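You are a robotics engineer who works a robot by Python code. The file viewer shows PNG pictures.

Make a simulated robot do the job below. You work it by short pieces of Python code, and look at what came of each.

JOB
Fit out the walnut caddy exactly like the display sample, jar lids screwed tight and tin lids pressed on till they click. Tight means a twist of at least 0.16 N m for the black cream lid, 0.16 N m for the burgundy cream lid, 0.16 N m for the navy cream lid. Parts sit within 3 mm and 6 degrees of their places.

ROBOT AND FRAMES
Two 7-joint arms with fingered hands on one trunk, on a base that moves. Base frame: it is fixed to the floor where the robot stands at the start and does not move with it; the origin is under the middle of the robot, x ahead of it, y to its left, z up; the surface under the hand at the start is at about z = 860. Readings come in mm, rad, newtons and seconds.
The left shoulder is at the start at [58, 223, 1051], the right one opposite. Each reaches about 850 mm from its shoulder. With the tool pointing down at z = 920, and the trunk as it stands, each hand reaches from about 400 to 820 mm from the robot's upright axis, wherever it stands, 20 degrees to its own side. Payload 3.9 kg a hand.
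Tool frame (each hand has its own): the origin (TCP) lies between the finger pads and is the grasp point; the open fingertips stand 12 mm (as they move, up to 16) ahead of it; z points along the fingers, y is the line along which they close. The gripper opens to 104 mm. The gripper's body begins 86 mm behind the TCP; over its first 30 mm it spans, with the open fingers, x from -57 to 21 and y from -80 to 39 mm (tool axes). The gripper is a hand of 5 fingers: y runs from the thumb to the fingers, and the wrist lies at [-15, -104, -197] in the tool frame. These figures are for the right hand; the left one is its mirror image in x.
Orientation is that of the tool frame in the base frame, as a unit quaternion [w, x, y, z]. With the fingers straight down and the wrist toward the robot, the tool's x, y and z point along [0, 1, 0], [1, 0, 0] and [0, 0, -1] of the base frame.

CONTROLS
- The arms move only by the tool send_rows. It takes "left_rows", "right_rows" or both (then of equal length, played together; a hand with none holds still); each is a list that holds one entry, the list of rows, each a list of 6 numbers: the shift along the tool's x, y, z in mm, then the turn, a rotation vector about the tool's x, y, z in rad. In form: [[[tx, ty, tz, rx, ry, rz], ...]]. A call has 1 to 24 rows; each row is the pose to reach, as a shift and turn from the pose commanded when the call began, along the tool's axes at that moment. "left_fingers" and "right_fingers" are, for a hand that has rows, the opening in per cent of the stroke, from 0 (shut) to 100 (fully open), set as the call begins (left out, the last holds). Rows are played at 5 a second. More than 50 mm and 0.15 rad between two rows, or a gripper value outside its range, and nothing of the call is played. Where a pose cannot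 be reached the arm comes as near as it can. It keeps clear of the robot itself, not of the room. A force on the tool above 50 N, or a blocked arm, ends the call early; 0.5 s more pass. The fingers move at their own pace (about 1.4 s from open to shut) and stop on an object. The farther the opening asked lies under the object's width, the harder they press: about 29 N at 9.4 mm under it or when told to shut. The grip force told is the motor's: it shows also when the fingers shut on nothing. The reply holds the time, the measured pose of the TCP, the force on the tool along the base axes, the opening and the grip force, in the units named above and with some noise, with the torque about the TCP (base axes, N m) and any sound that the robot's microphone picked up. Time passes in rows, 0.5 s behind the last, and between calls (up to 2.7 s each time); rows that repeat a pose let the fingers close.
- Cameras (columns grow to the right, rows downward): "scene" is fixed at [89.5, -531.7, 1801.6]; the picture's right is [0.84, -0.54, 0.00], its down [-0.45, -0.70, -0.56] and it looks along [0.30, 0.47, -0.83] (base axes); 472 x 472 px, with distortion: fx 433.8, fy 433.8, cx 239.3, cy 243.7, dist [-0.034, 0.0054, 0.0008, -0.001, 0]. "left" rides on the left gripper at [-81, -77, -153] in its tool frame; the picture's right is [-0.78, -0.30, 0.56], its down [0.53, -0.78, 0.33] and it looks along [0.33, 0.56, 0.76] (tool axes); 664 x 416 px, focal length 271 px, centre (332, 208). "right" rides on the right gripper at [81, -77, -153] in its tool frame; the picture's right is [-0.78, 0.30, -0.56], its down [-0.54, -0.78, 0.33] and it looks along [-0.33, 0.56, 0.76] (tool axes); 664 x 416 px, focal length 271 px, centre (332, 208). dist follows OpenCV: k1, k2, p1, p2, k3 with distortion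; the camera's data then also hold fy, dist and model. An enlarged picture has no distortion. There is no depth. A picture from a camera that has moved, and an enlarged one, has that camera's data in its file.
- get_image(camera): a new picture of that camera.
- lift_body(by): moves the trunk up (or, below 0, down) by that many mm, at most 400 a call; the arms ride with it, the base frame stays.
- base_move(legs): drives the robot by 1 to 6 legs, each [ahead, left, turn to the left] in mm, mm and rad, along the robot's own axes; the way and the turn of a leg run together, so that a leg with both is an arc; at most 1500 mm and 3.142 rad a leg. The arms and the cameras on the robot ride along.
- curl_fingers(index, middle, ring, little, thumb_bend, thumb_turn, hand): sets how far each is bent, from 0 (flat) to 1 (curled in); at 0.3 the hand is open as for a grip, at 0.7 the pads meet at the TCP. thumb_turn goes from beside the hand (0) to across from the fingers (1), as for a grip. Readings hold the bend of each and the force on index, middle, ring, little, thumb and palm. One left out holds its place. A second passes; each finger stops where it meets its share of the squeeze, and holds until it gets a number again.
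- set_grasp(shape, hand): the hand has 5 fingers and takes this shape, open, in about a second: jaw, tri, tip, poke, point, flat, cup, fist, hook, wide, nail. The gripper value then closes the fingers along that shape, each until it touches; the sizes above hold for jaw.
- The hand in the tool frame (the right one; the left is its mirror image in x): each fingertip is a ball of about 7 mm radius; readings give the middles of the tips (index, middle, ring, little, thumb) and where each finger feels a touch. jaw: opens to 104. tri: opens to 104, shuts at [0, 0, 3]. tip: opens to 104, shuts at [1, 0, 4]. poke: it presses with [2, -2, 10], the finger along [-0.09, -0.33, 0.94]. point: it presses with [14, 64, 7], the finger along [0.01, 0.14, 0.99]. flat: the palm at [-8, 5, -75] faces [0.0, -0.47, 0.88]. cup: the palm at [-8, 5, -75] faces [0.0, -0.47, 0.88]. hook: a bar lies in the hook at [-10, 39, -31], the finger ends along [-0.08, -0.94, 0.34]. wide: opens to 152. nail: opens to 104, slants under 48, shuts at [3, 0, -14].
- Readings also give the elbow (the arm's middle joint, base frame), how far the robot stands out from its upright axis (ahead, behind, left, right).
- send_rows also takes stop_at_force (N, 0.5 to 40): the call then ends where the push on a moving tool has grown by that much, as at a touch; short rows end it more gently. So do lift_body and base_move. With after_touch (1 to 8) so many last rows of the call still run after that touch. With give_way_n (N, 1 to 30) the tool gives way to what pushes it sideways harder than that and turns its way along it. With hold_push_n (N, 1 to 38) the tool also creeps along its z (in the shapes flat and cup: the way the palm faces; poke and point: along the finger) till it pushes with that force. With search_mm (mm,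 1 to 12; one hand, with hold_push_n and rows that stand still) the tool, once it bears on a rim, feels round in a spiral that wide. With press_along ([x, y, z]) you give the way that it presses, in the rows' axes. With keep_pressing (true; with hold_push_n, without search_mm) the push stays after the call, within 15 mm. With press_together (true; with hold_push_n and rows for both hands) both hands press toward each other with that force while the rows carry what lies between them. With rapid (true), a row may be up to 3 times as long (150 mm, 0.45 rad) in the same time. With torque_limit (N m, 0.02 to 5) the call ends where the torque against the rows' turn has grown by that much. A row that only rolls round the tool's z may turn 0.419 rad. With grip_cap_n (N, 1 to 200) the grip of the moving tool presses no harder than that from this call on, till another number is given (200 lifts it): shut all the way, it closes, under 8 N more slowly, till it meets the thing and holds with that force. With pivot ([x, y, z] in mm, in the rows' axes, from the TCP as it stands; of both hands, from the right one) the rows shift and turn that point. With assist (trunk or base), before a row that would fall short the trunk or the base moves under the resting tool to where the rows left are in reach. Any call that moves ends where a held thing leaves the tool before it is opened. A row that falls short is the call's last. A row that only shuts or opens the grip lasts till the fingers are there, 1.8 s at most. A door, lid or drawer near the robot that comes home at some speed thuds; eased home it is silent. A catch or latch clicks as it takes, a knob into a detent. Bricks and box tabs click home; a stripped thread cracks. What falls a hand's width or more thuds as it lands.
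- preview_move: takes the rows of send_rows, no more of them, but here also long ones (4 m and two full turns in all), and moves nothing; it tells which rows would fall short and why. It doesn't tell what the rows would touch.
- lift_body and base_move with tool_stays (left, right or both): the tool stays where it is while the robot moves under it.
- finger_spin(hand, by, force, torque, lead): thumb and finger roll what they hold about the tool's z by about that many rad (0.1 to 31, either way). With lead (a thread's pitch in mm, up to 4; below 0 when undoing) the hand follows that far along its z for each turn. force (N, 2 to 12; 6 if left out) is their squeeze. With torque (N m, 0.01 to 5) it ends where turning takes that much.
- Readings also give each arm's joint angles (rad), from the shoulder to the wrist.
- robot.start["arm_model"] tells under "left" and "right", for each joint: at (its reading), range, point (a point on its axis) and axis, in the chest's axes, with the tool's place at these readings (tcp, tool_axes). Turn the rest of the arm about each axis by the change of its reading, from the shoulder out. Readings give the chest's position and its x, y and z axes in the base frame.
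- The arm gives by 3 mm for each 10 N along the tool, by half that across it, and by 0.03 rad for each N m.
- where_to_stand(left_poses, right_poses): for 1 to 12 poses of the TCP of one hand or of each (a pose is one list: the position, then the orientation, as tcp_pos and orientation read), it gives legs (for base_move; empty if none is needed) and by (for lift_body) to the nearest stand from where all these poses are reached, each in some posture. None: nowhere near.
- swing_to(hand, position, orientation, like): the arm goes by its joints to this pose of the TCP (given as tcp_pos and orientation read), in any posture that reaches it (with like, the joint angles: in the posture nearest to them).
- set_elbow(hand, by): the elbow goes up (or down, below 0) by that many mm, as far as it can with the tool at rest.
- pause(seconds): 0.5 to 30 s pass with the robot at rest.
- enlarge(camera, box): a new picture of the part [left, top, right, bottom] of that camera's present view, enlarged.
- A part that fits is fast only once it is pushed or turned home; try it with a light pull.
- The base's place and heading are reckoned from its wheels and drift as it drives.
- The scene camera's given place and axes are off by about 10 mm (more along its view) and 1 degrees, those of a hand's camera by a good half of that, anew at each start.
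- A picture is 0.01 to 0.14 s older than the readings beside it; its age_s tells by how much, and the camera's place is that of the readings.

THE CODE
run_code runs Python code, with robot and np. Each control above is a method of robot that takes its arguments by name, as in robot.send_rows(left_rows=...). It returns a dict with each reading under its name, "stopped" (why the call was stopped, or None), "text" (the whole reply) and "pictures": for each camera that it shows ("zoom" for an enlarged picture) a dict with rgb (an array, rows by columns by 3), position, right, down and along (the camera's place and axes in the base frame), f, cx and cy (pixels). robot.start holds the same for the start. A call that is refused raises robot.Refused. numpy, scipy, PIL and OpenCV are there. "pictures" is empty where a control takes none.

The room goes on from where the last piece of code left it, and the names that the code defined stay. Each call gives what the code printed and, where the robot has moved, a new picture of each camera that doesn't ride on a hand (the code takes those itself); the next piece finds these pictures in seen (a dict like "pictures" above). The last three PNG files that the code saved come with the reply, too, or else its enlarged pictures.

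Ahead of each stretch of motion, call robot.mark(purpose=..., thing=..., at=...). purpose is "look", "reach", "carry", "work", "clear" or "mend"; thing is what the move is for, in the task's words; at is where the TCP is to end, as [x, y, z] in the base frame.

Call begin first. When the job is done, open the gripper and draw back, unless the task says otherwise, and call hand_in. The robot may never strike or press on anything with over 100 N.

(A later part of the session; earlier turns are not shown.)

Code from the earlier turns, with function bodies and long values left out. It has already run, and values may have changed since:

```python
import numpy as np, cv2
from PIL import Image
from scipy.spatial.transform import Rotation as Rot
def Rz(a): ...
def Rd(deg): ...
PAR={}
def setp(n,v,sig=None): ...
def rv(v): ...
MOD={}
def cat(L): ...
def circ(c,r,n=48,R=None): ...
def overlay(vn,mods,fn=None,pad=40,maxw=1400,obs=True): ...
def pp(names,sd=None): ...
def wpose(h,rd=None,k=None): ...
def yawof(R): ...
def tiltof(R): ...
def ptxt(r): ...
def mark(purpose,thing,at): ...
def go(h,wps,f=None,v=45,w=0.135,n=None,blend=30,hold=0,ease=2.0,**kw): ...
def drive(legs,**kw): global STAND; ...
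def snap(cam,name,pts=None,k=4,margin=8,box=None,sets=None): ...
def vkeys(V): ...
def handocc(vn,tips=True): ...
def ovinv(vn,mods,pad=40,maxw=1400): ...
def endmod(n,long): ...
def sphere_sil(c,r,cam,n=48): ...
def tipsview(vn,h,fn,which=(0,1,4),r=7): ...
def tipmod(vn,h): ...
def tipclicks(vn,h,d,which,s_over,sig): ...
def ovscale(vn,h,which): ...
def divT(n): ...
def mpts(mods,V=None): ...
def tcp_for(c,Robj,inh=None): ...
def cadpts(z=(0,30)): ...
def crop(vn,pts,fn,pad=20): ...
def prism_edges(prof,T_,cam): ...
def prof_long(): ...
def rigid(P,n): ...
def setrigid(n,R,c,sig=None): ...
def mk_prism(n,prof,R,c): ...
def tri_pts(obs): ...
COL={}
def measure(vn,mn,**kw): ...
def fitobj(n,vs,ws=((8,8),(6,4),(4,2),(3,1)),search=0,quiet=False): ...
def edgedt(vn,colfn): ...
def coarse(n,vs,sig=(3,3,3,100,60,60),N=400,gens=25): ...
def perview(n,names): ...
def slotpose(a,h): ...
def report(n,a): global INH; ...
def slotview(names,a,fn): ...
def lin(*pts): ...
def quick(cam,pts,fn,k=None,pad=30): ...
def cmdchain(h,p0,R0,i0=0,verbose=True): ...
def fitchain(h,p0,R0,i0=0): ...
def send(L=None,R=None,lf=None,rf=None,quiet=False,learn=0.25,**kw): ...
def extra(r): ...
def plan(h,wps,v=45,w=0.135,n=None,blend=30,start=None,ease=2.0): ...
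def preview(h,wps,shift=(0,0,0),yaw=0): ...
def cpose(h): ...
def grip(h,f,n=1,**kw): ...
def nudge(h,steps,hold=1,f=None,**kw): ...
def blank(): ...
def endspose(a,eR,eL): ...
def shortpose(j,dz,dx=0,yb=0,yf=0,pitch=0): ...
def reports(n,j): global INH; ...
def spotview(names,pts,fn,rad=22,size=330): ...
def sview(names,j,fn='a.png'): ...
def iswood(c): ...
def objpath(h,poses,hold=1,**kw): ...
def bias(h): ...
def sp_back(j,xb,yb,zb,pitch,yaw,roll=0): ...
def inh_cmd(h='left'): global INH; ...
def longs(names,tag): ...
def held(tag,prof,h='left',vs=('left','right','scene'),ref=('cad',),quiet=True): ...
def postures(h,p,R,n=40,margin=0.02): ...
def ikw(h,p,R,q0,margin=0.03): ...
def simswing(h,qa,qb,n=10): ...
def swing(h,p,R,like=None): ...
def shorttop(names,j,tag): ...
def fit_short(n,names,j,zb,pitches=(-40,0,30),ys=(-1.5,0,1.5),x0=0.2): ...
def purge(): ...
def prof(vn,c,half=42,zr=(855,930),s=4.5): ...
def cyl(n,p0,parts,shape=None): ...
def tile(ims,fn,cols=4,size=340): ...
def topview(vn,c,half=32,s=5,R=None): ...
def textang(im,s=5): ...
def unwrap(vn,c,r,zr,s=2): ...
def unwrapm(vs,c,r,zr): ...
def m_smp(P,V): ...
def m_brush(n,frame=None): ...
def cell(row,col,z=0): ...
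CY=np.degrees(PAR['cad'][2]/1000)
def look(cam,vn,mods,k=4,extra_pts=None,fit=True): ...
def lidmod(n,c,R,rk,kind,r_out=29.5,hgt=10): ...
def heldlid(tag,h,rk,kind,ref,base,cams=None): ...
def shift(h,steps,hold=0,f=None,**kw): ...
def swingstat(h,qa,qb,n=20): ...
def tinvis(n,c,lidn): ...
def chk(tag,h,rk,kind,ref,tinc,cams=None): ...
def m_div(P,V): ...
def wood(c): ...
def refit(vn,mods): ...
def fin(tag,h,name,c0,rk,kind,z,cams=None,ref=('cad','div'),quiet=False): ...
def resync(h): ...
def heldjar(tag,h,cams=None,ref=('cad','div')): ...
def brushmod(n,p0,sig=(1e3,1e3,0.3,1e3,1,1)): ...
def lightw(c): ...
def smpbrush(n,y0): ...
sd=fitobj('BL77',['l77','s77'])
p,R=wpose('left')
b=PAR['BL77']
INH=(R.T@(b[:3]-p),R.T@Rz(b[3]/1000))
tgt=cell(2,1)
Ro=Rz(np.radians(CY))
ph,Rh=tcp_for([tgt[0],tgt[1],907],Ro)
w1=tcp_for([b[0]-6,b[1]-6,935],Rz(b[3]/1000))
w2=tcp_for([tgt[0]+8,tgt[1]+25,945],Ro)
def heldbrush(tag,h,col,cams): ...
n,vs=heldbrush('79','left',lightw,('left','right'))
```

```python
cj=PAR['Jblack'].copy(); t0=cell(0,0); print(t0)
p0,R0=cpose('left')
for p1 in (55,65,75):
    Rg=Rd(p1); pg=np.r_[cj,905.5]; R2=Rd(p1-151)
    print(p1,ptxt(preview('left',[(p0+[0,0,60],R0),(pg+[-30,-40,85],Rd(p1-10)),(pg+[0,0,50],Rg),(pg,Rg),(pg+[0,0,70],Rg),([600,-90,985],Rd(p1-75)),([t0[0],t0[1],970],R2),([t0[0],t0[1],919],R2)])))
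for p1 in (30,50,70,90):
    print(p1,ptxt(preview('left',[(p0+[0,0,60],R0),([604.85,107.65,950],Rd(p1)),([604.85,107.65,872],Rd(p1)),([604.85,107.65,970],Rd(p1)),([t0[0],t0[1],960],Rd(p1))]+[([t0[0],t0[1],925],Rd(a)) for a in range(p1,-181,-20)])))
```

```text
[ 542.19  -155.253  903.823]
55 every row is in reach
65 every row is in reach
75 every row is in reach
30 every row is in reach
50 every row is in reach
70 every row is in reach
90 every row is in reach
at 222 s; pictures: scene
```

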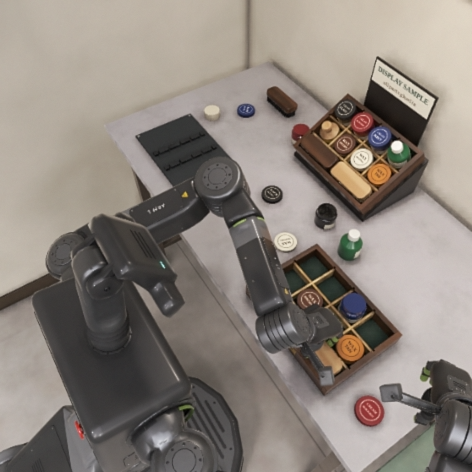

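```python
Rg=Rd(60); pg=np.r_[cj+1.0*Rg[:2,1],905.5]
mark('clear','light brush',p0+[0,0,10])
r=shift('left',lin(([0,0,0.8],1)),hold=1,f=64)
mark('reach','black cream jar',pg)
r=go('left',[(p0+[0,0,70],R0),(pg+[-40,-20,85],Rd(50)),(pg+[0,0,28],Rg)],v=46,blend=40,hold=1,learn=0)
look('left','l80',['cad','Jblack','Bot'],k=4)
tgt=cell(2,1)
snap('scene','s80',np.r_[mpts(['HB79','Jblack'])],k=6)
brushmod('FBL',np.r_[tgt[:2],874,14,0,0],sig=(1e3,1e3,0.3,1e3,2,2)); COL['FBL']=lightw; sd=fitobj('FBL',['s80']); pp(['FBL'],sd); print(PAR['FBL'][:2]-tgt[:2])
tile([overlay('l80',['Jblack'],pad=200),overlay('s80',['FBL'],pad=100)],'a.png',cols=2,size=750)
Image.fromarray(cv2.resize(unwrapm(['l80'],PAR['Jblack'],28.3,(861,897)),None,fx=2,fy=2)).save('b.png')
```

```text
left t=223.9 p=[ 412.77 -327.76  916.2 ] yaw=0.69 tilt=[2.8 0. ] F=[-0.9, 0.1, 0.3] M=[0.03, -0.01, 0.02] w=66.8 gf=0.0 ff=[0.0, 0.0, 0.1, 0.1, 0.0, 0.1] q=[2.04, -0.14, -1.62, 1.75, 1.24, -1.63, 1.89]
   rows 2 meas-cmd [ 1.38 -0.94  1.14] [2.8 0.  1.7]
left t=227.1 p=[672.65 -43.62 936.9 ] yaw=60.17 tilt=[-0.5 -1.9] F=[0.1, -0.2, -0.6] M=[0.02, 0.0, 0.02] w=66.8 gf=0.0 ff=[0.0, 0.0, 0.0, 0.0, 0.0, 0.0] q=[2.01, 0.16, -1.83, 1.0, 1.29, -1.71, 1.82]
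   rows 14 meas-cmd [0.28 0.12 3.4 ] [-0.5 -1.9  2.9]
l80 [-0.9 -1.3  1.   0.4  1.1  0. ] ['Jblack n85 m0.43', 'Bot n22 m0.64']
s80/FBL n34 m0.24
FBL [ 412.54 -328.68  873.99   14.89    0.01   -0.01] +-[0.16 0.18 0.3  2.67 1.99 2.  ]
[ 0.835 -1.047]
at 227 s; pictures: scene, a.png, b.png
```

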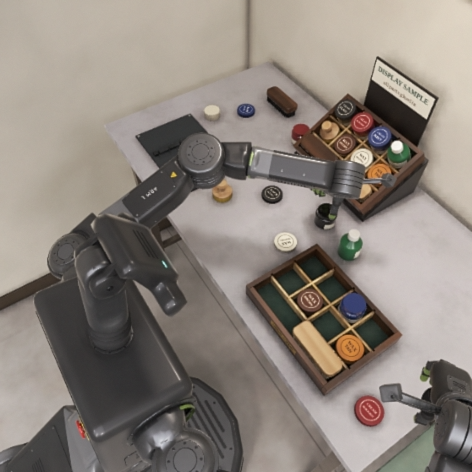

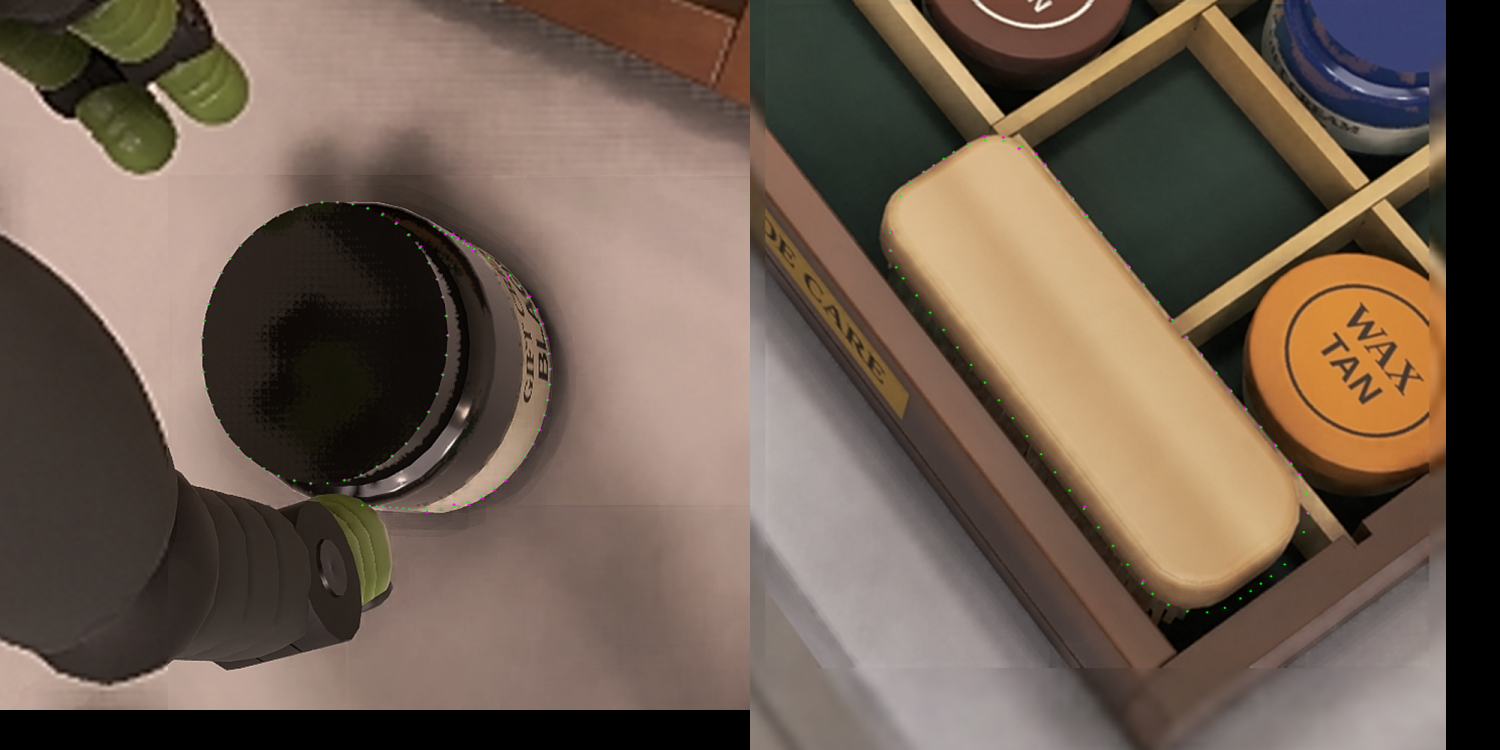

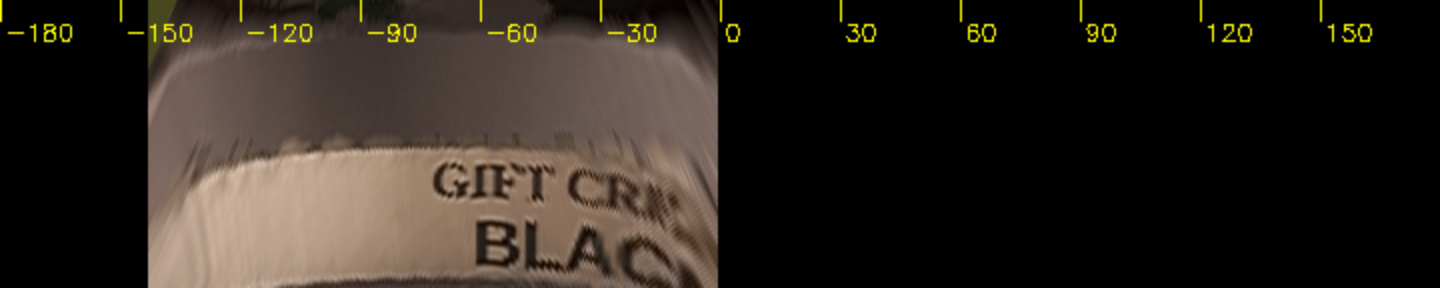

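```python
resync('left')
r=go('left',[(pg,Rg)],v=14,hold=0,learn=0)
r=grip('left',0,3,grip_cap_n=12)
look('left','l81',['Bot'],k=4,extra_pts=mpts(['Jblack']),fit=False); snap('scene','s81',mpts(['Jblack']),k=6)
cyl('JH81',cj,[('t','jneck'),('b','jbody')])
sd=fitobj('JH81',['l81'],search=20); pp(['JH81'],sd)
p,R=wpose('left'); print(R.T@(np.r_[PAR['JH81'],907.9]-p))
tile([overlay(v,['JH81'],pad=150) for v in('l81','s81')],'a.png',cols=2,size=750)
Image.fromarray(cv2.resize(unwrapm(['l81'],PAR['JH81'],28.3,(861,897)),None,fx=2,fy=2)).save('b.png')
```

```text
left t=228.6 p=[672.95 -45.42 904.4 ] yaw=60.06 tilt=[-0.5 -1.9] F=[0.6, -0.7, 0.1] M=[0.01, -0.01, 0.03] w=66.8 gf=0.1 ff=[0.0, 0.1, 0.1, 0.1, 0.0, 0.0] q=[1.96, 0.17, -1.84, 1.03, 1.26, -1.68, 1.86]
   rows 5 meas-cmd [ 0.58 -1.68 -1.1 ] [-0.5 -1.9  1. ]
  | left_touch: [[-8.6, 21.9, 3.7], [5.7, 25.3, 8.3], -, -, [-0.3, -26.5, 3.2]]
left t=230.8 p=[672.45 -45.12 904.4 ] yaw=60.17 tilt=[-0.5 -1.9] F=[-0.1, 0.0, 0.4] M=[0.02, 0.02, -0.03] w=42.7 gf=11.8 ff=[6.0, 6.0, 0.0, 0.0, 12.5, 0.0] q=[1.96, 0.17, -1.84, 1.04, 1.26, -1.68, 1.86]
   rows 3 meas-cmd [ 0.08 -1.38 -1.1 ] [-0.5 -1.9  2.9]
l81/JH81 n38 m1.14
JH81 [670.51 -46.39] +-[0.08 0.05]
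[ 1.043 -2.066 -3.503]
at 231 s; pictures: scene, a.png, b.png
```

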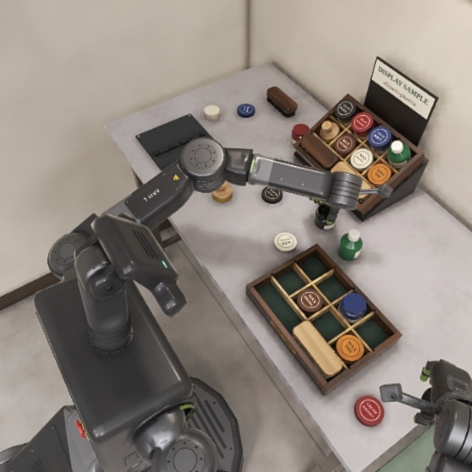

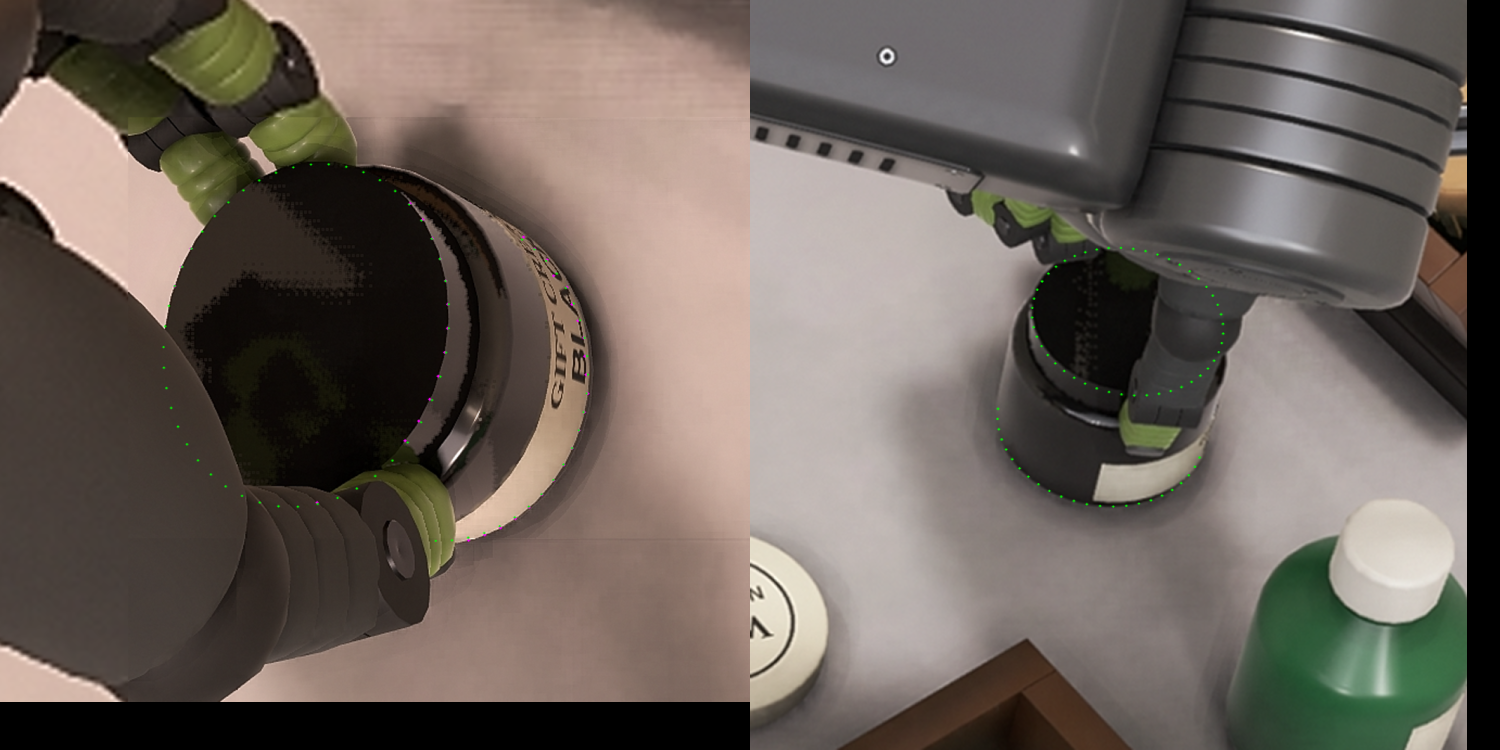

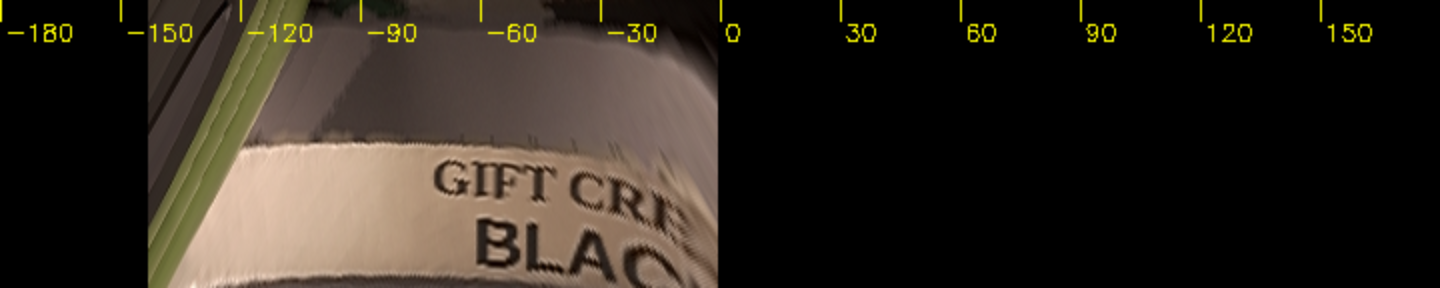

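```python
p,R=wpose('left'); cJ=np.r_[PAR['JH81']+[0.4,0.3],907.9]
INH=(R.T@(cJ-p),R.T@Rz(np.radians(-31)))
tgt=cell(0,0); RoA=lambda a:Rz(np.radians(a))
ph,Rh=tcp_for([tgt[0],tgt[1],906+47.6],RoA(180+CY))
w1=tcp_for([cJ[0]-8,cJ[1],965],RoA(-31-22)); w2=tcp_for([590,-75,975],RoA(-31-80)); w3=tcp_for([tgt[0]+2,tgt[1]+10,972],RoA(-31-138))
print(ph,yawof(Rh)); t_=ptxt(preview('left',[w1,w2,w3,(ph,Rh),(ph-[0,0,33],Rh)])); print(t_)
if t_.startswith('every'):
    mark('carry','black cream jar',ph-[0,0,32])
    r=go('left',[w1,w2,w3,(ph,Rh)],hold=1,v=40,w=0.145,ease=2,learn=0)
    n,vs=heldjar('82','left',cams=('left','scene'))
    tile([overlay(v,[n],pad=200) for v in vs],'a.png',cols=2,size=750)
```

```text
[ 541.395 -156.89   950.1  ] -87.99034238245676
every row is in reach
  | left_touch: [[-7.9, 22.4, 3.2], [6.7, 24.9, 8.6], -, -, [-0.7, -27.6, 2.8]]
left t=235.5 p=[ 541.98 -157.24  949.3 ] yaw=-87.97 tilt=[3.9 6.1] F=[0.4, 0.0, -1.6] M=[0.02, 0.0, 0.01] w=42.4 gf=12.4 ff=[6.2, 6.1, 0.0, 0.1, 12.2, 0.0] q=[1.83, 0.48, -1.43, 1.42, 1.99, -1.23, -0.61]
   rows 21 meas-cmd [ 0.58 -0.35 -0.8 ] [4.5 4.2 0.3]
l82 [ 1.3 -0.5  0.8  3.  -0.7  1.5] ['cad n141 m0.55', 'div n97 m0.62']
l82/HJ82 n17 m1.09; s82/HJ82 n36 m0.71
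HJ82 [ 541.47 -156.    953.7     6.49    2.82] in tool [-0.49 -1.28 -4.4 ] offset [-0.72 -0.74]
at 235 s; pictures: scene, a.png
```

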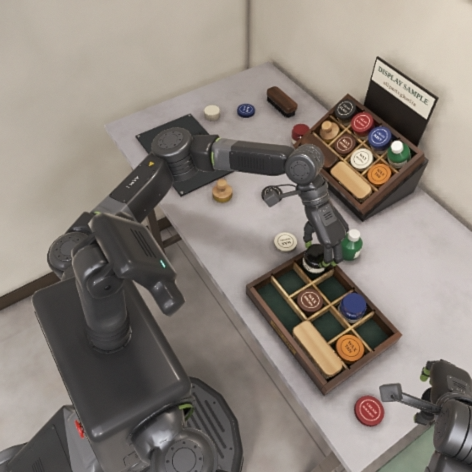

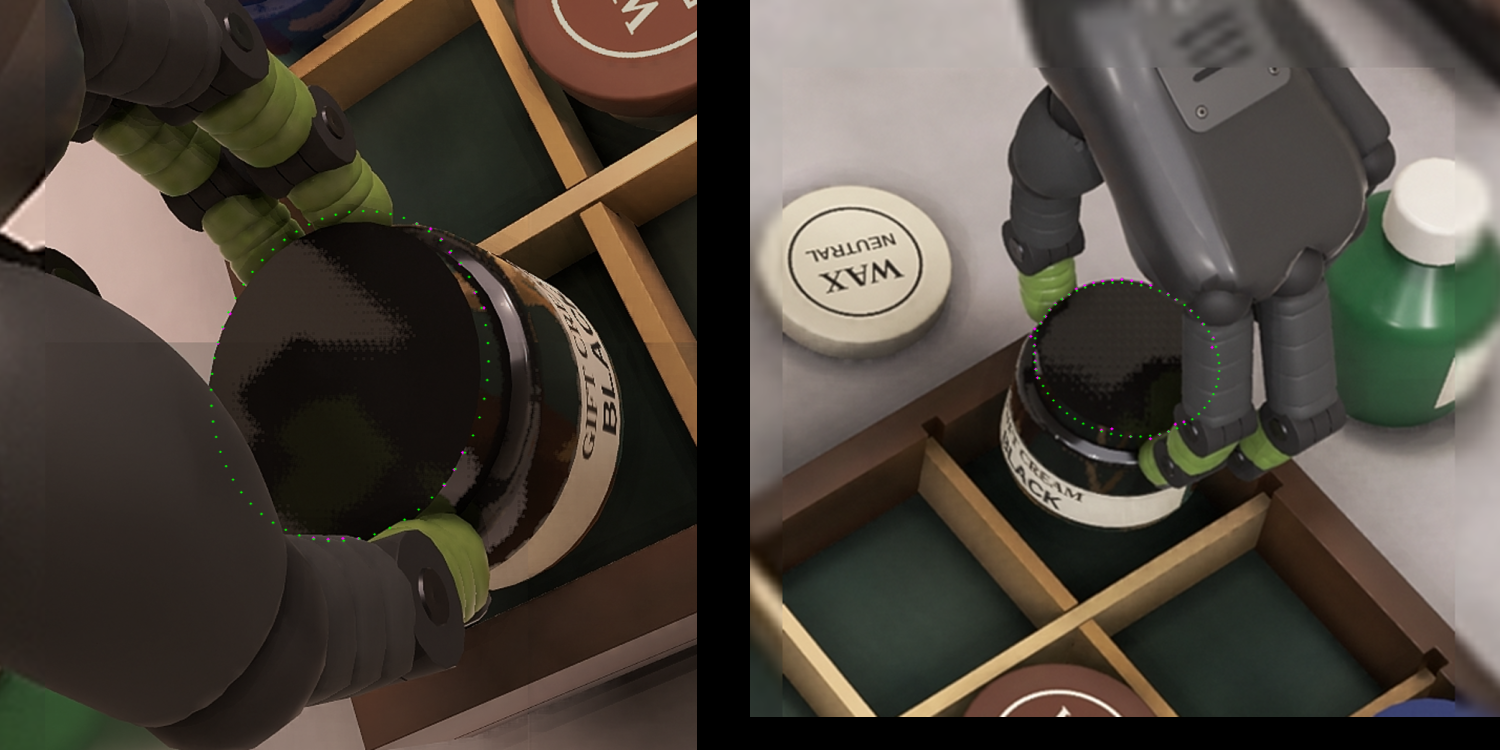

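```python
r=shift('left',lin(([-0.3,0.3,-10,-2,-2,0],2),([-0.3,0.3,-33,-4,-4,0],5)),hold=0,stop_at_force=2.5)
p,R=wpose('left'); print(p+R@INH[0]-np.r_[tgt[:2],0])
quick('scene',mpts(['cad'])[:],'a.png');
```

```text
| left_touch: [[-7.8, 22.3, 3.6], [6.0, 25.3, 9.0], -, -, [-0.4, -26.8, 2.6]]
left t=237.4 p=[ 541.98 -155.84  917.7 ] yaw=-87.86 tilt=[0. 0.] F=[-0.7, 0.5, -1.2] M=[-0.04, -0.03, -0.01] w=42.4 gf=12.1 ff=[6.0, 6.1, 0.1, 0.0, 12.2, 0.0] q=[1.77, 0.49, -1.44, 1.45, 1.94, -1.18, -0.62]
   rows 7 meas-cmd [0.88 0.75 0.6 ] [4.6 2.1 2.3]
[  0.571   1.048 921.202]
at 237 s; pictures: scene, a.png
```

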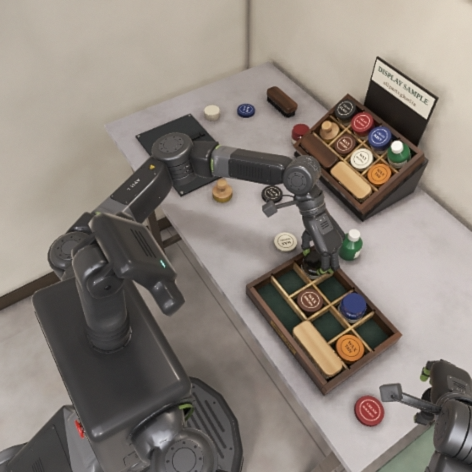

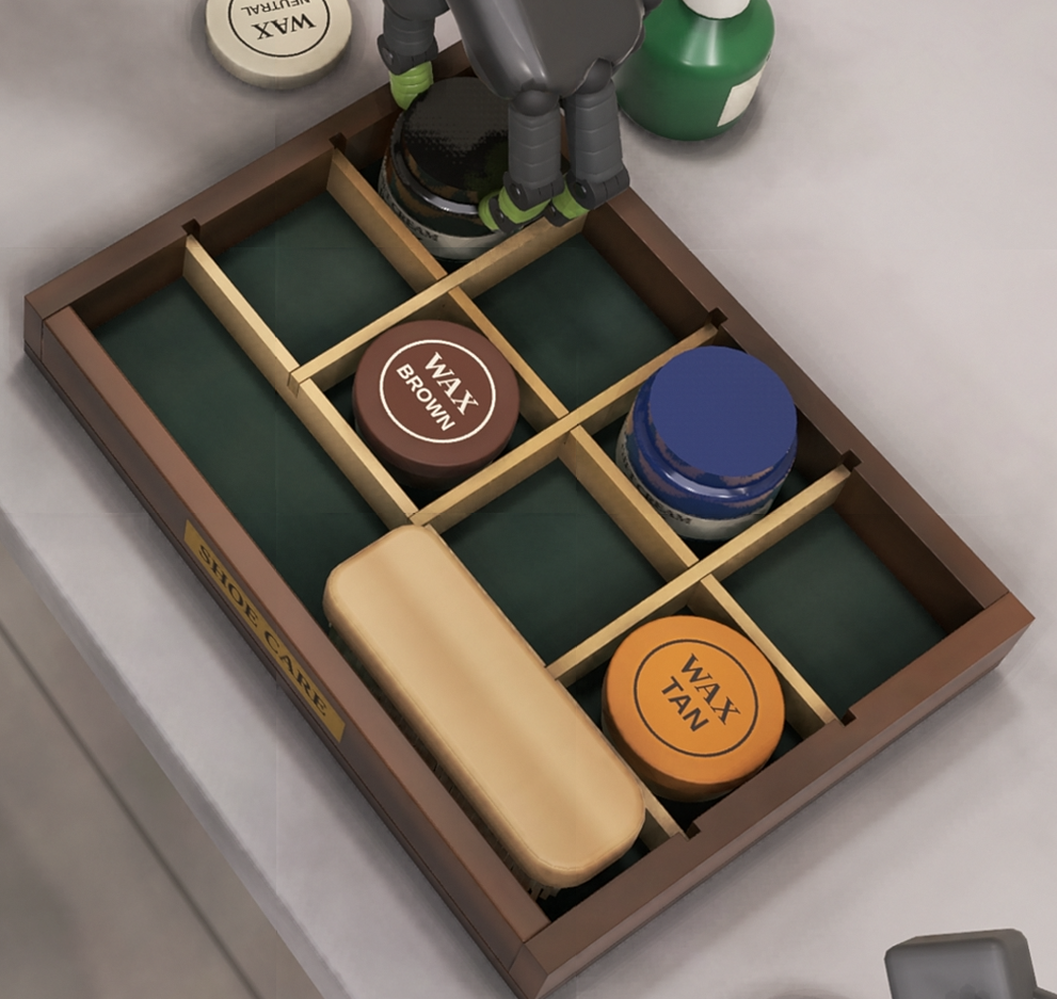

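```python
mark('clear','black cream jar',cpose('left')[0]+[0,0,10])
r=shift('left',lin(([0,-0.5,-0.7],1)),hold=1,f=68)
resync('left'); p0,R0=cpose('left')
Rg=Rd(-35); c=PAR['Lblack'].copy(); pg=np.r_[c[:2]+2.3*Rg[:2,1],873.0]
wp=[(p0+[0,2,45],R0),(pg+[-8,-25,75],Rd(-38)),(pg+[0,0,18],Rg)]
t_=ptxt(preview('left',wp+[(pg,Rg),(pg+[0,0,80],Rd(-20)),([542,-155,955],Rd(70))]+[([542,-155,925],Rd(a)) for a in range(70,-161,-20)])); print(t_)
mark('reach','black cream lid',pg)
r=go('left',wp,v=42,hold=1,learn=0)
look('left','l83',['Lblack','Lneu','cad'],k=4)
p,R=wpose('left'); print(R.T@(c-p))
snap('scene','s83',circ(np.r_[tgt[:2],921],40,12)[0],k=6)
def neckfit(n,vs,c0):
    setp(n,np.r_[c0[:2],921.5,0,0],[1e3,1e3,0.3,2,2]); MOD[n]=([n],lambda P,V,n=n:circ(P[n][:3],P['jneck'][0],60,rv([P[n][3]/1000,P[n][4]/1000,0])),'edge')
    fitobj(n,vs,search=12,ws=((6,4),(4,2),(3,1))); print(PAR[n],PAR[n][:2]-c0[:2])
neckfit('FJ83',['s83'],tgt)
tile([overlay('l83',['Lblack'],pad=200),overlay('s83',['FJ83'],pad=100)],'a.png',cols=2,size=750)
```

```text
left t=239.0 p=[ 542.68 -156.84  915.4 ] yaw=-87.86 tilt=[0. 0.] F=[0.0, -0.4, 0.0] M=[-0.02, 0.0, -0.01] w=69.4 gf=0.1 ff=[0.0, 0.0, 0.0, 0.0, 0.0, 0.0] q=[1.76, 0.49, -1.44, 1.45, 1.94, -1.18, -0.62]
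   rows 2 meas-cmd [ 1.58  0.25 -1.  ] [4.6 2.1 2.3]
every row is in reach
left t=242.4 p=[606.54 105.12 889.4 ] yaw=-35.52 tilt=[-0.9 -2.7] F=[-1.3, -0.3, 0.0] M=[-0.04, 0.01, 0.01] w=69.4 gf=0.0 ff=[0.0, 0.1, 0.0, 0.0, 0.0, 0.0] q=[1.76, 1.0, -1.52, 1.53, 1.65, -1.0, -0.11]
   rows 12 meas-cmd [-0.19 -1.22 -1.6 ] [-0.8 -2.7 -9.1]
l83 [ 0.4 -0.1  0.9 -0.3 -0.5  0.6] ['Lblack n60 m0.40', 'Lneu n60 m0.22']
[ 1.067 -2.891 16.013]
s83/FJ83 n60 m0.15
[ 542.544 -155.021  921.523    0.183   -0.121] [0.355 0.232]
at 242 s; pictures: scene, a.png
```

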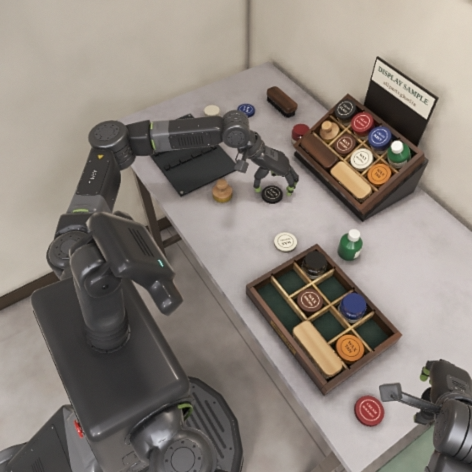

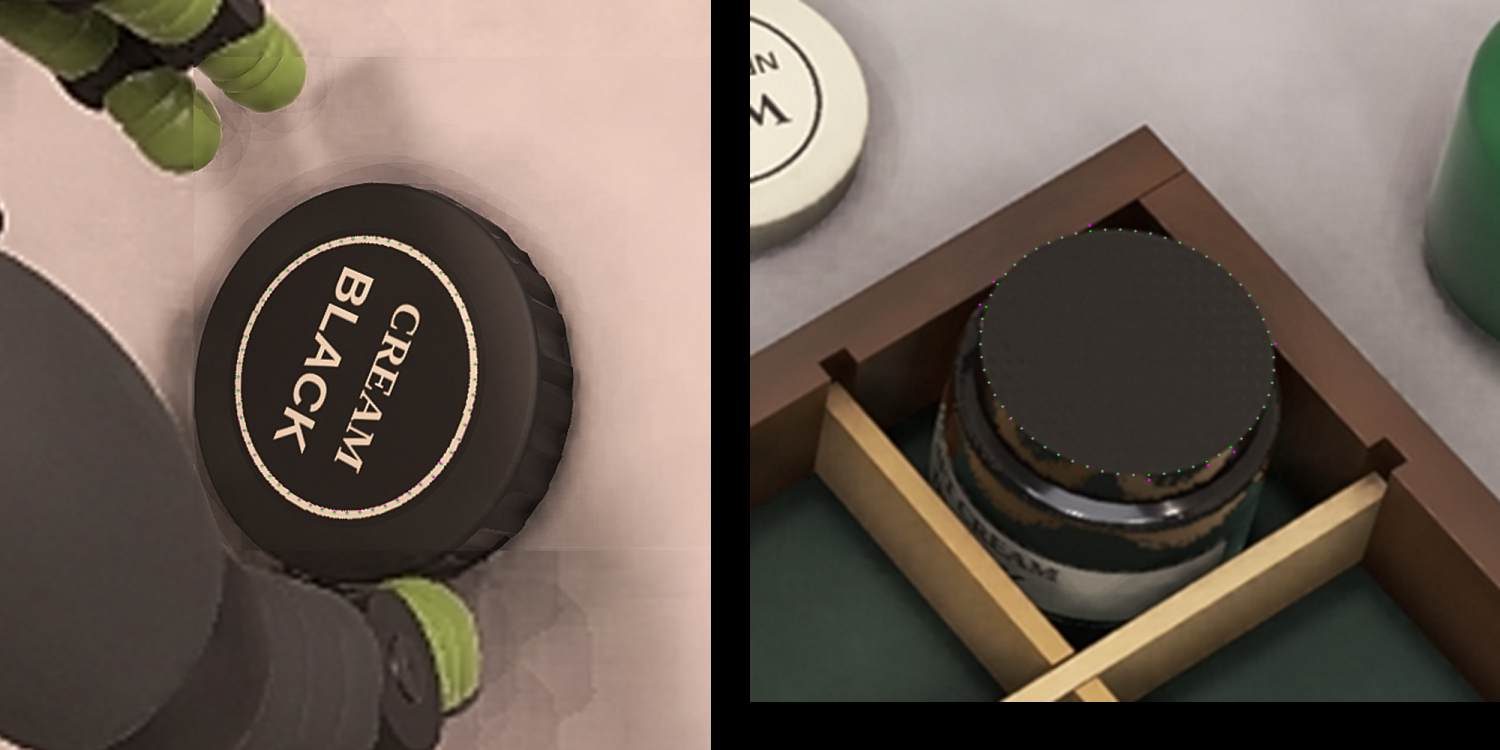

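```python
p,R=wpose('left'); d=np.r_[c[:2]+2.0*Rg[:2,1],872.4]-p
r=shift('left',lin((np.r_[d[0]*0.7,d[1]*0.7,d[2],0,2,0],3)))
r=grip('left',0,3,grip_cap_n=16)
p,R=wpose('left'); INH=(R.T@(c-p),R.T@Rz(np.radians(185.5)))
n,vs=heldlid('84','left','rk_jl','bright',['Lneu'],None,cams=('left','scene'))
sd=fitobj(n,vs,search=20); pp([n],sd)
im=topview(vs[0],PAR[n][:3]); print('text axis',textang(im))
tile([overlay(v,[n],pad=200) for v in vs]+[im],'a.png',cols=3,size=500)
print(R.T@(PAR[n][:3]-p))
```

```text
left t=243.4 p=[605.64 106.12 873.2 ] yaw=-35.11 tilt=[0. 0.] F=[0.5, 0.6, 0.1] M=[0.0, 0.04, -0.01] w=69.4 gf=0.0 ff=[0.0, 0.0, 0.0, 0.0, 0.0, 0.1] q=[1.75, 1.01, -1.56, 1.53, 1.65, -0.96, -0.11]
   rows 3 meas-cmd [-1.06 -1.19 -0.8 ] [-0.  -2.  -1.9]
  | left_mean force: [0.11, 0.11, 0.7]
  | left_touch: [[-7.8, 27.7, 2.2], [8.1, 27.5, 2.5], -, -, [-0.8, -28.9, 3.9]]
left t=245.9 p=[606.74 105.82 873.8 ] yaw=-35.11 tilt=[0. 0.] F=[-0.2, -0.2, 2.6] M=[0.04, 0.04, -0.01] w=50.2 gf=15.4 ff=[8.2, 7.8, 0.0, 0.0, 15.5, 0.0] q=[1.75, 1.01, -1.56, 1.53, 1.65, -0.96, -0.11]
   rows 3 meas-cmd [ 0.04 -1.49 -0.2 ] [-0.  -2.  -1.9]
l84 [0.1 1.3 1.2 0.1 0.1 0.2] ['Lneu n60 m0.44']
l84/HL84 n44 m0.53; s84/HL84 n60 m1.20
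HL84 [609.64 107.68 872.23 -19.52 -70.98] +-[0.13 0.05 0.2  7.35 5.33]
text axis 6.0
[3.189 1.302 1.567]
at 246 s; pictures: scene, a.png
```

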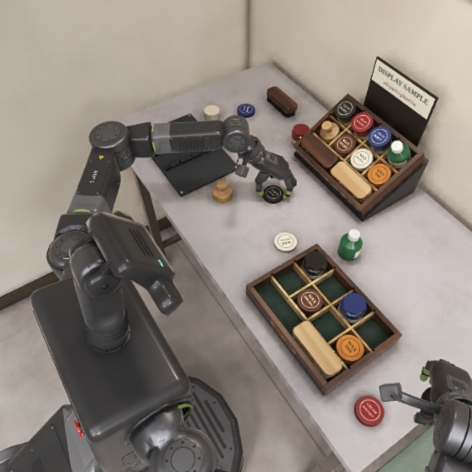

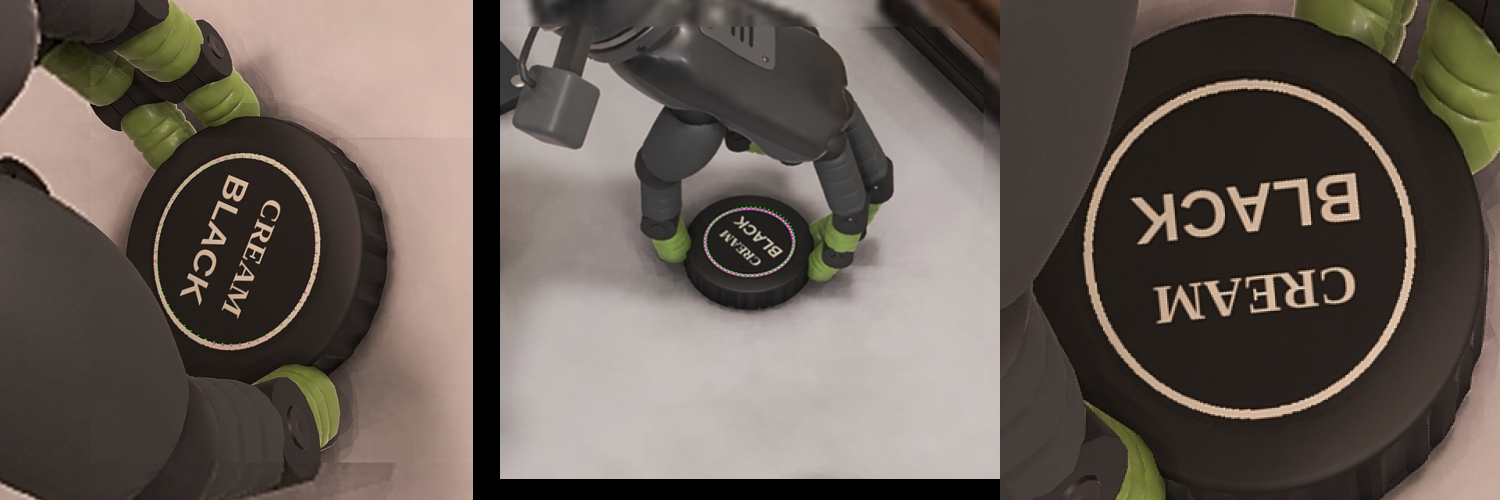

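```python
PAR['v_l84'][:]=0
for vv in (['s84'],['l84'],['l84','s84']):
    lidmod('T84',[606.5,107,873.5],None,'rk_jl','bright')
    sd=fitobj('T84',vv,search=20); pp(['T84'],sd); print(R.T@(PAR['T84'][:3]-p))
tile([overlay(v,['T84'],pad=90) for v in vs],'a.png',cols=2,size=750)
```

```text
s84/T84 n60 m0.02
T84 [607.92 106.36 873.41 -13.22 -31.73] +-[ 2.82  3.43  4.98 11.07 11.07]
[1.118 0.658 0.386]
l84/T84 n43 m0.11
T84 [608.21 106.24 873.26 -10.96 -39.79] +-[0.24 0.05 0.39 8.05 6.33]
[1.192 0.963 0.54 ]
l84/T84 n43 m0.20; s84/T84 n60 m0.20
T84 [607.95 106.2  873.64 -11.73 -34.1 ] +-[0.1  0.05 0.16 5.7  4.06]
[1.01  0.768 0.158]
at 246 s; pictures: a.png
```

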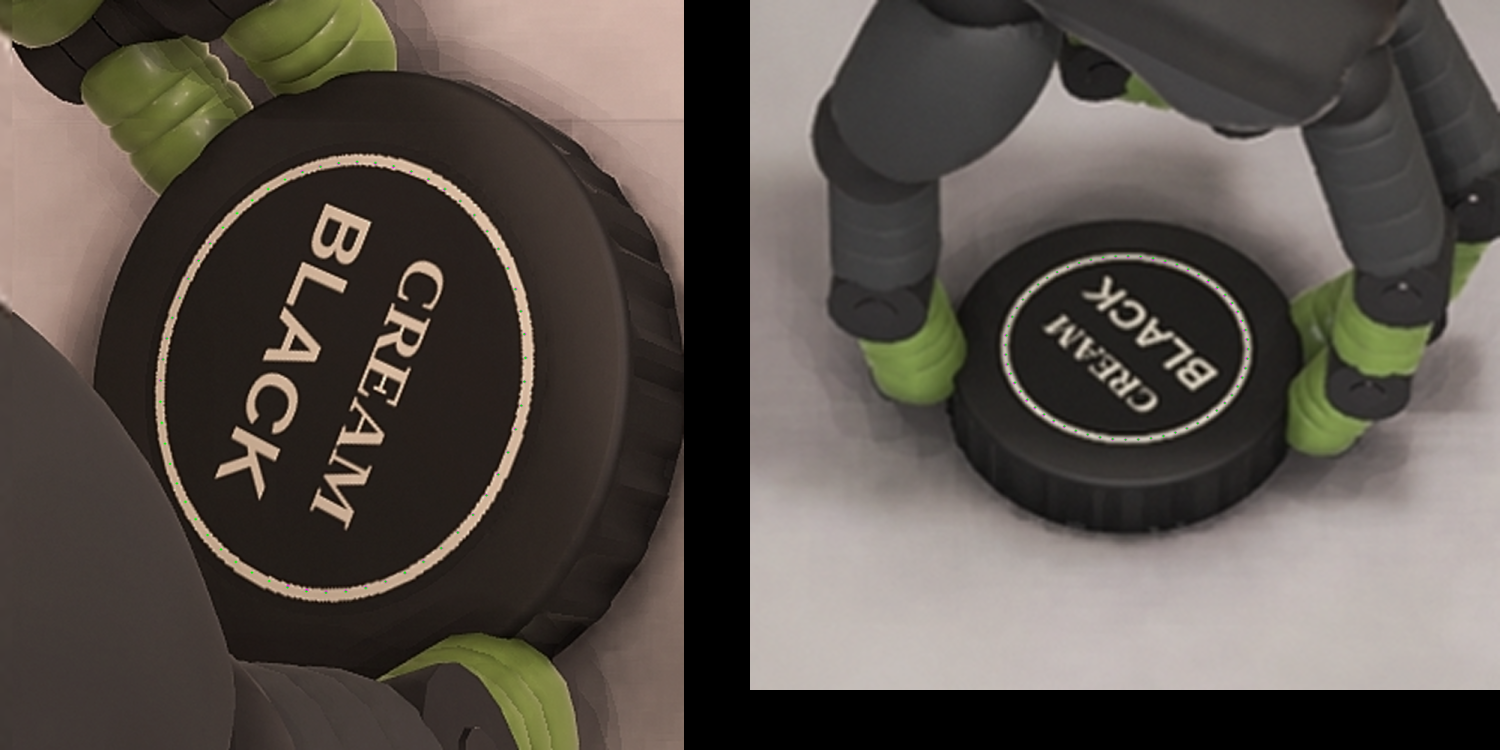

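```python
L=PAR['T84']; INH=(R.T@(L[:3]-p),R.T@rv([L[3]/1000,L[4]/1000,0])@Rz(np.radians(186)))
jc=PAR['FJ83'][:3].copy()
ph,Rh=tcp_for([jc[0],jc[1],921.5+13+6],RoA(186+105))
w1=tcp_for([L[0]-3,L[1]-8,935],RoA(186+18)); w2=tcp_for([jc[0]+8,jc[1]+35,965],RoA(186+92))
print(ph,yawof(Rh),tiltof(Rh)); t_=ptxt(preview('left',[w1,w2,(ph,Rh)]+[tcp_for([jc[0],jc[1],928],RoA(186+105-a)) for a in range(0,241,20)])); print(t_)
if t_.startswith('every'):
    mark('carry','black cream lid',ph-[0,0,12])
    r=go('left',[w1,w2,(ph,Rh)],hold=1,v=42,w=0.145,ease=2.5,learn=0)
    snap('right','r85',np.r_[mpts(['cad']),circ(ph,40,12)[0]],k=6); handocc('r85'); refit('r85',['cad','div'])
    snap('left','l85',np.r_[mpts(['cad']),circ(ph,40,12)[0]],k=4); handocc('l85'); refit('l85',['cad','div'])
    snap('scene','s85',circ(ph,60,12)[0],k=6)
    p,R=wpose('left'); lidmod('HL85',p+R@INH[0],None,'rk_jl','bright'); sd=fitobj('HL85',['l85'],search=15); pp(['HL85'],sd); print(R.T@(PAR['HL85'][:3]-p))
    tile([overlay(v,['HL85','FJ83'],pad=120) for v in('l85','s85','r85')],'a.png',cols=2,size=750)
```

```text
[ 543.229 -156.083  940.695] 69.87898937572234 [-35.973   2.508]
every row is in reach
  | left_touch: [[-7.2, 28.2, 3.5], [8.5, 28.1, 3.3], -, -, [-1.1, -29.4, 3.1]]
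left t=250.5 p=[ 541.38 -156.64  939.8 ] yaw=69.67 tilt=[-37.8   4.7] F=[0.1, 0.1, 0.4] M=[-0.04, 0.0, -0.03] w=49.0 gf=15.9 ff=[8.5, 7.6, 0.0, 0.0, 15.5, 0.0] q=[2.15, 0.02, -1.89, 1.34, 1.66, -1.84, 2.4]
   rows 17 meas-cmd [-1.85 -0.56 -0.89] [-1.8  2.1 -3.6]
r85 [-0.4  0.6 -0.3 -0.9 -0.9  0.5] ['cad n127 m0.38', 'div n94 m0.62']
l85 [ 0.6 -0.2 -0.4 -0.1 -0.3  1.3] ['cad n49 m0.29', 'div n17 m0.34']
l85/HL85 n42 m0.29
HL85 [ 542.24 -155.93  939.96   -5.76    1.5 ] +-[0.12 0.21 0.41 7.27 8.25]
[-0.567  0.963 -0.193]
Traceback (most recent call last):
  File "code159", line 13, in <module>
    tile([overlay(v,['HL85','FJ83'],pad=120) for v in('l85','s85','r85')],'a.png',cols=2,size=750)
          ~~~~~~~^^^^^^^^^^^^^^^^^^^^^^^^^^^
  File "code9", line 118, in overlay
    x0,y0=np.maximum(A.min(0)-pad,0).astype(int); x1,y1=np.minimum(A.max(0)+pad,[W,H]).astype(int)
                     ~~~~~^^^
ValueError: zero-size array to reduction operation minimum which has no identity
at 251 s; pictures: scene, 2212_zoom.png, 2213_zoom.png, 2215_zoom.png
```

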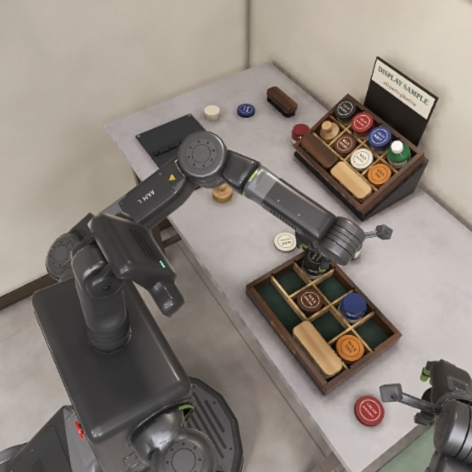

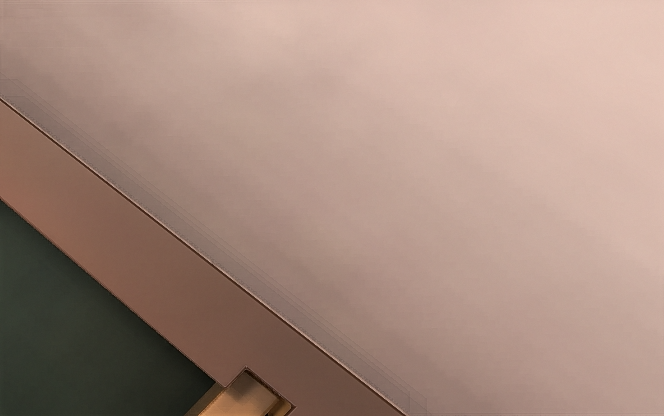

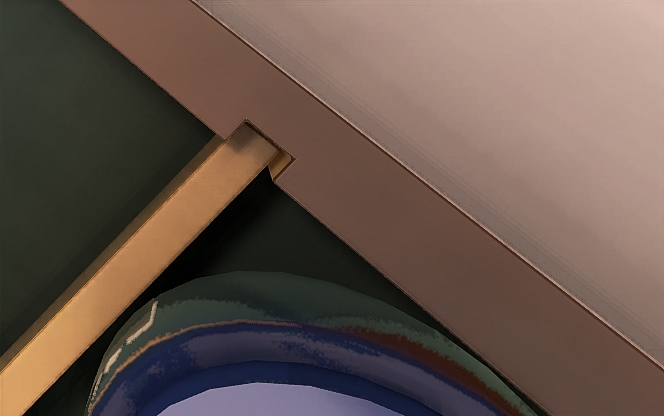

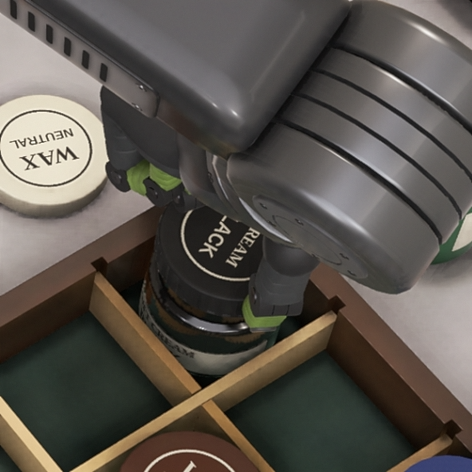

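```python
sd=fitobj('HL85',['l85','s85'],ws=((4,2),(3,1))); pp(['HL85'],sd); print(R.T@(PAR['HL85'][:3]-p),PAR['HL85'][:2]-jc[:2])
tile([overlay(v,['HL85','FJ83'],pad=120) for v in('l85','s85')],'a.png',cols=2,size=750)
Image.fromarray(cv2.resize(unwrapm(['s83'],jc,28.3,(875,911)),None,fx=2,fy=2)).save('b.png')
```

```text
l85/HL85 n41 m0.55; s85/HL85 n28 m1.24
HL85 [ 542.26 -155.97  940.05    2.    -16.31] +-[0.06 0.09 0.17 5.02 7.47]
[-0.601  0.924 -0.279] [-0.283 -0.953]
at 251 s; pictures: a.png, b.png
```

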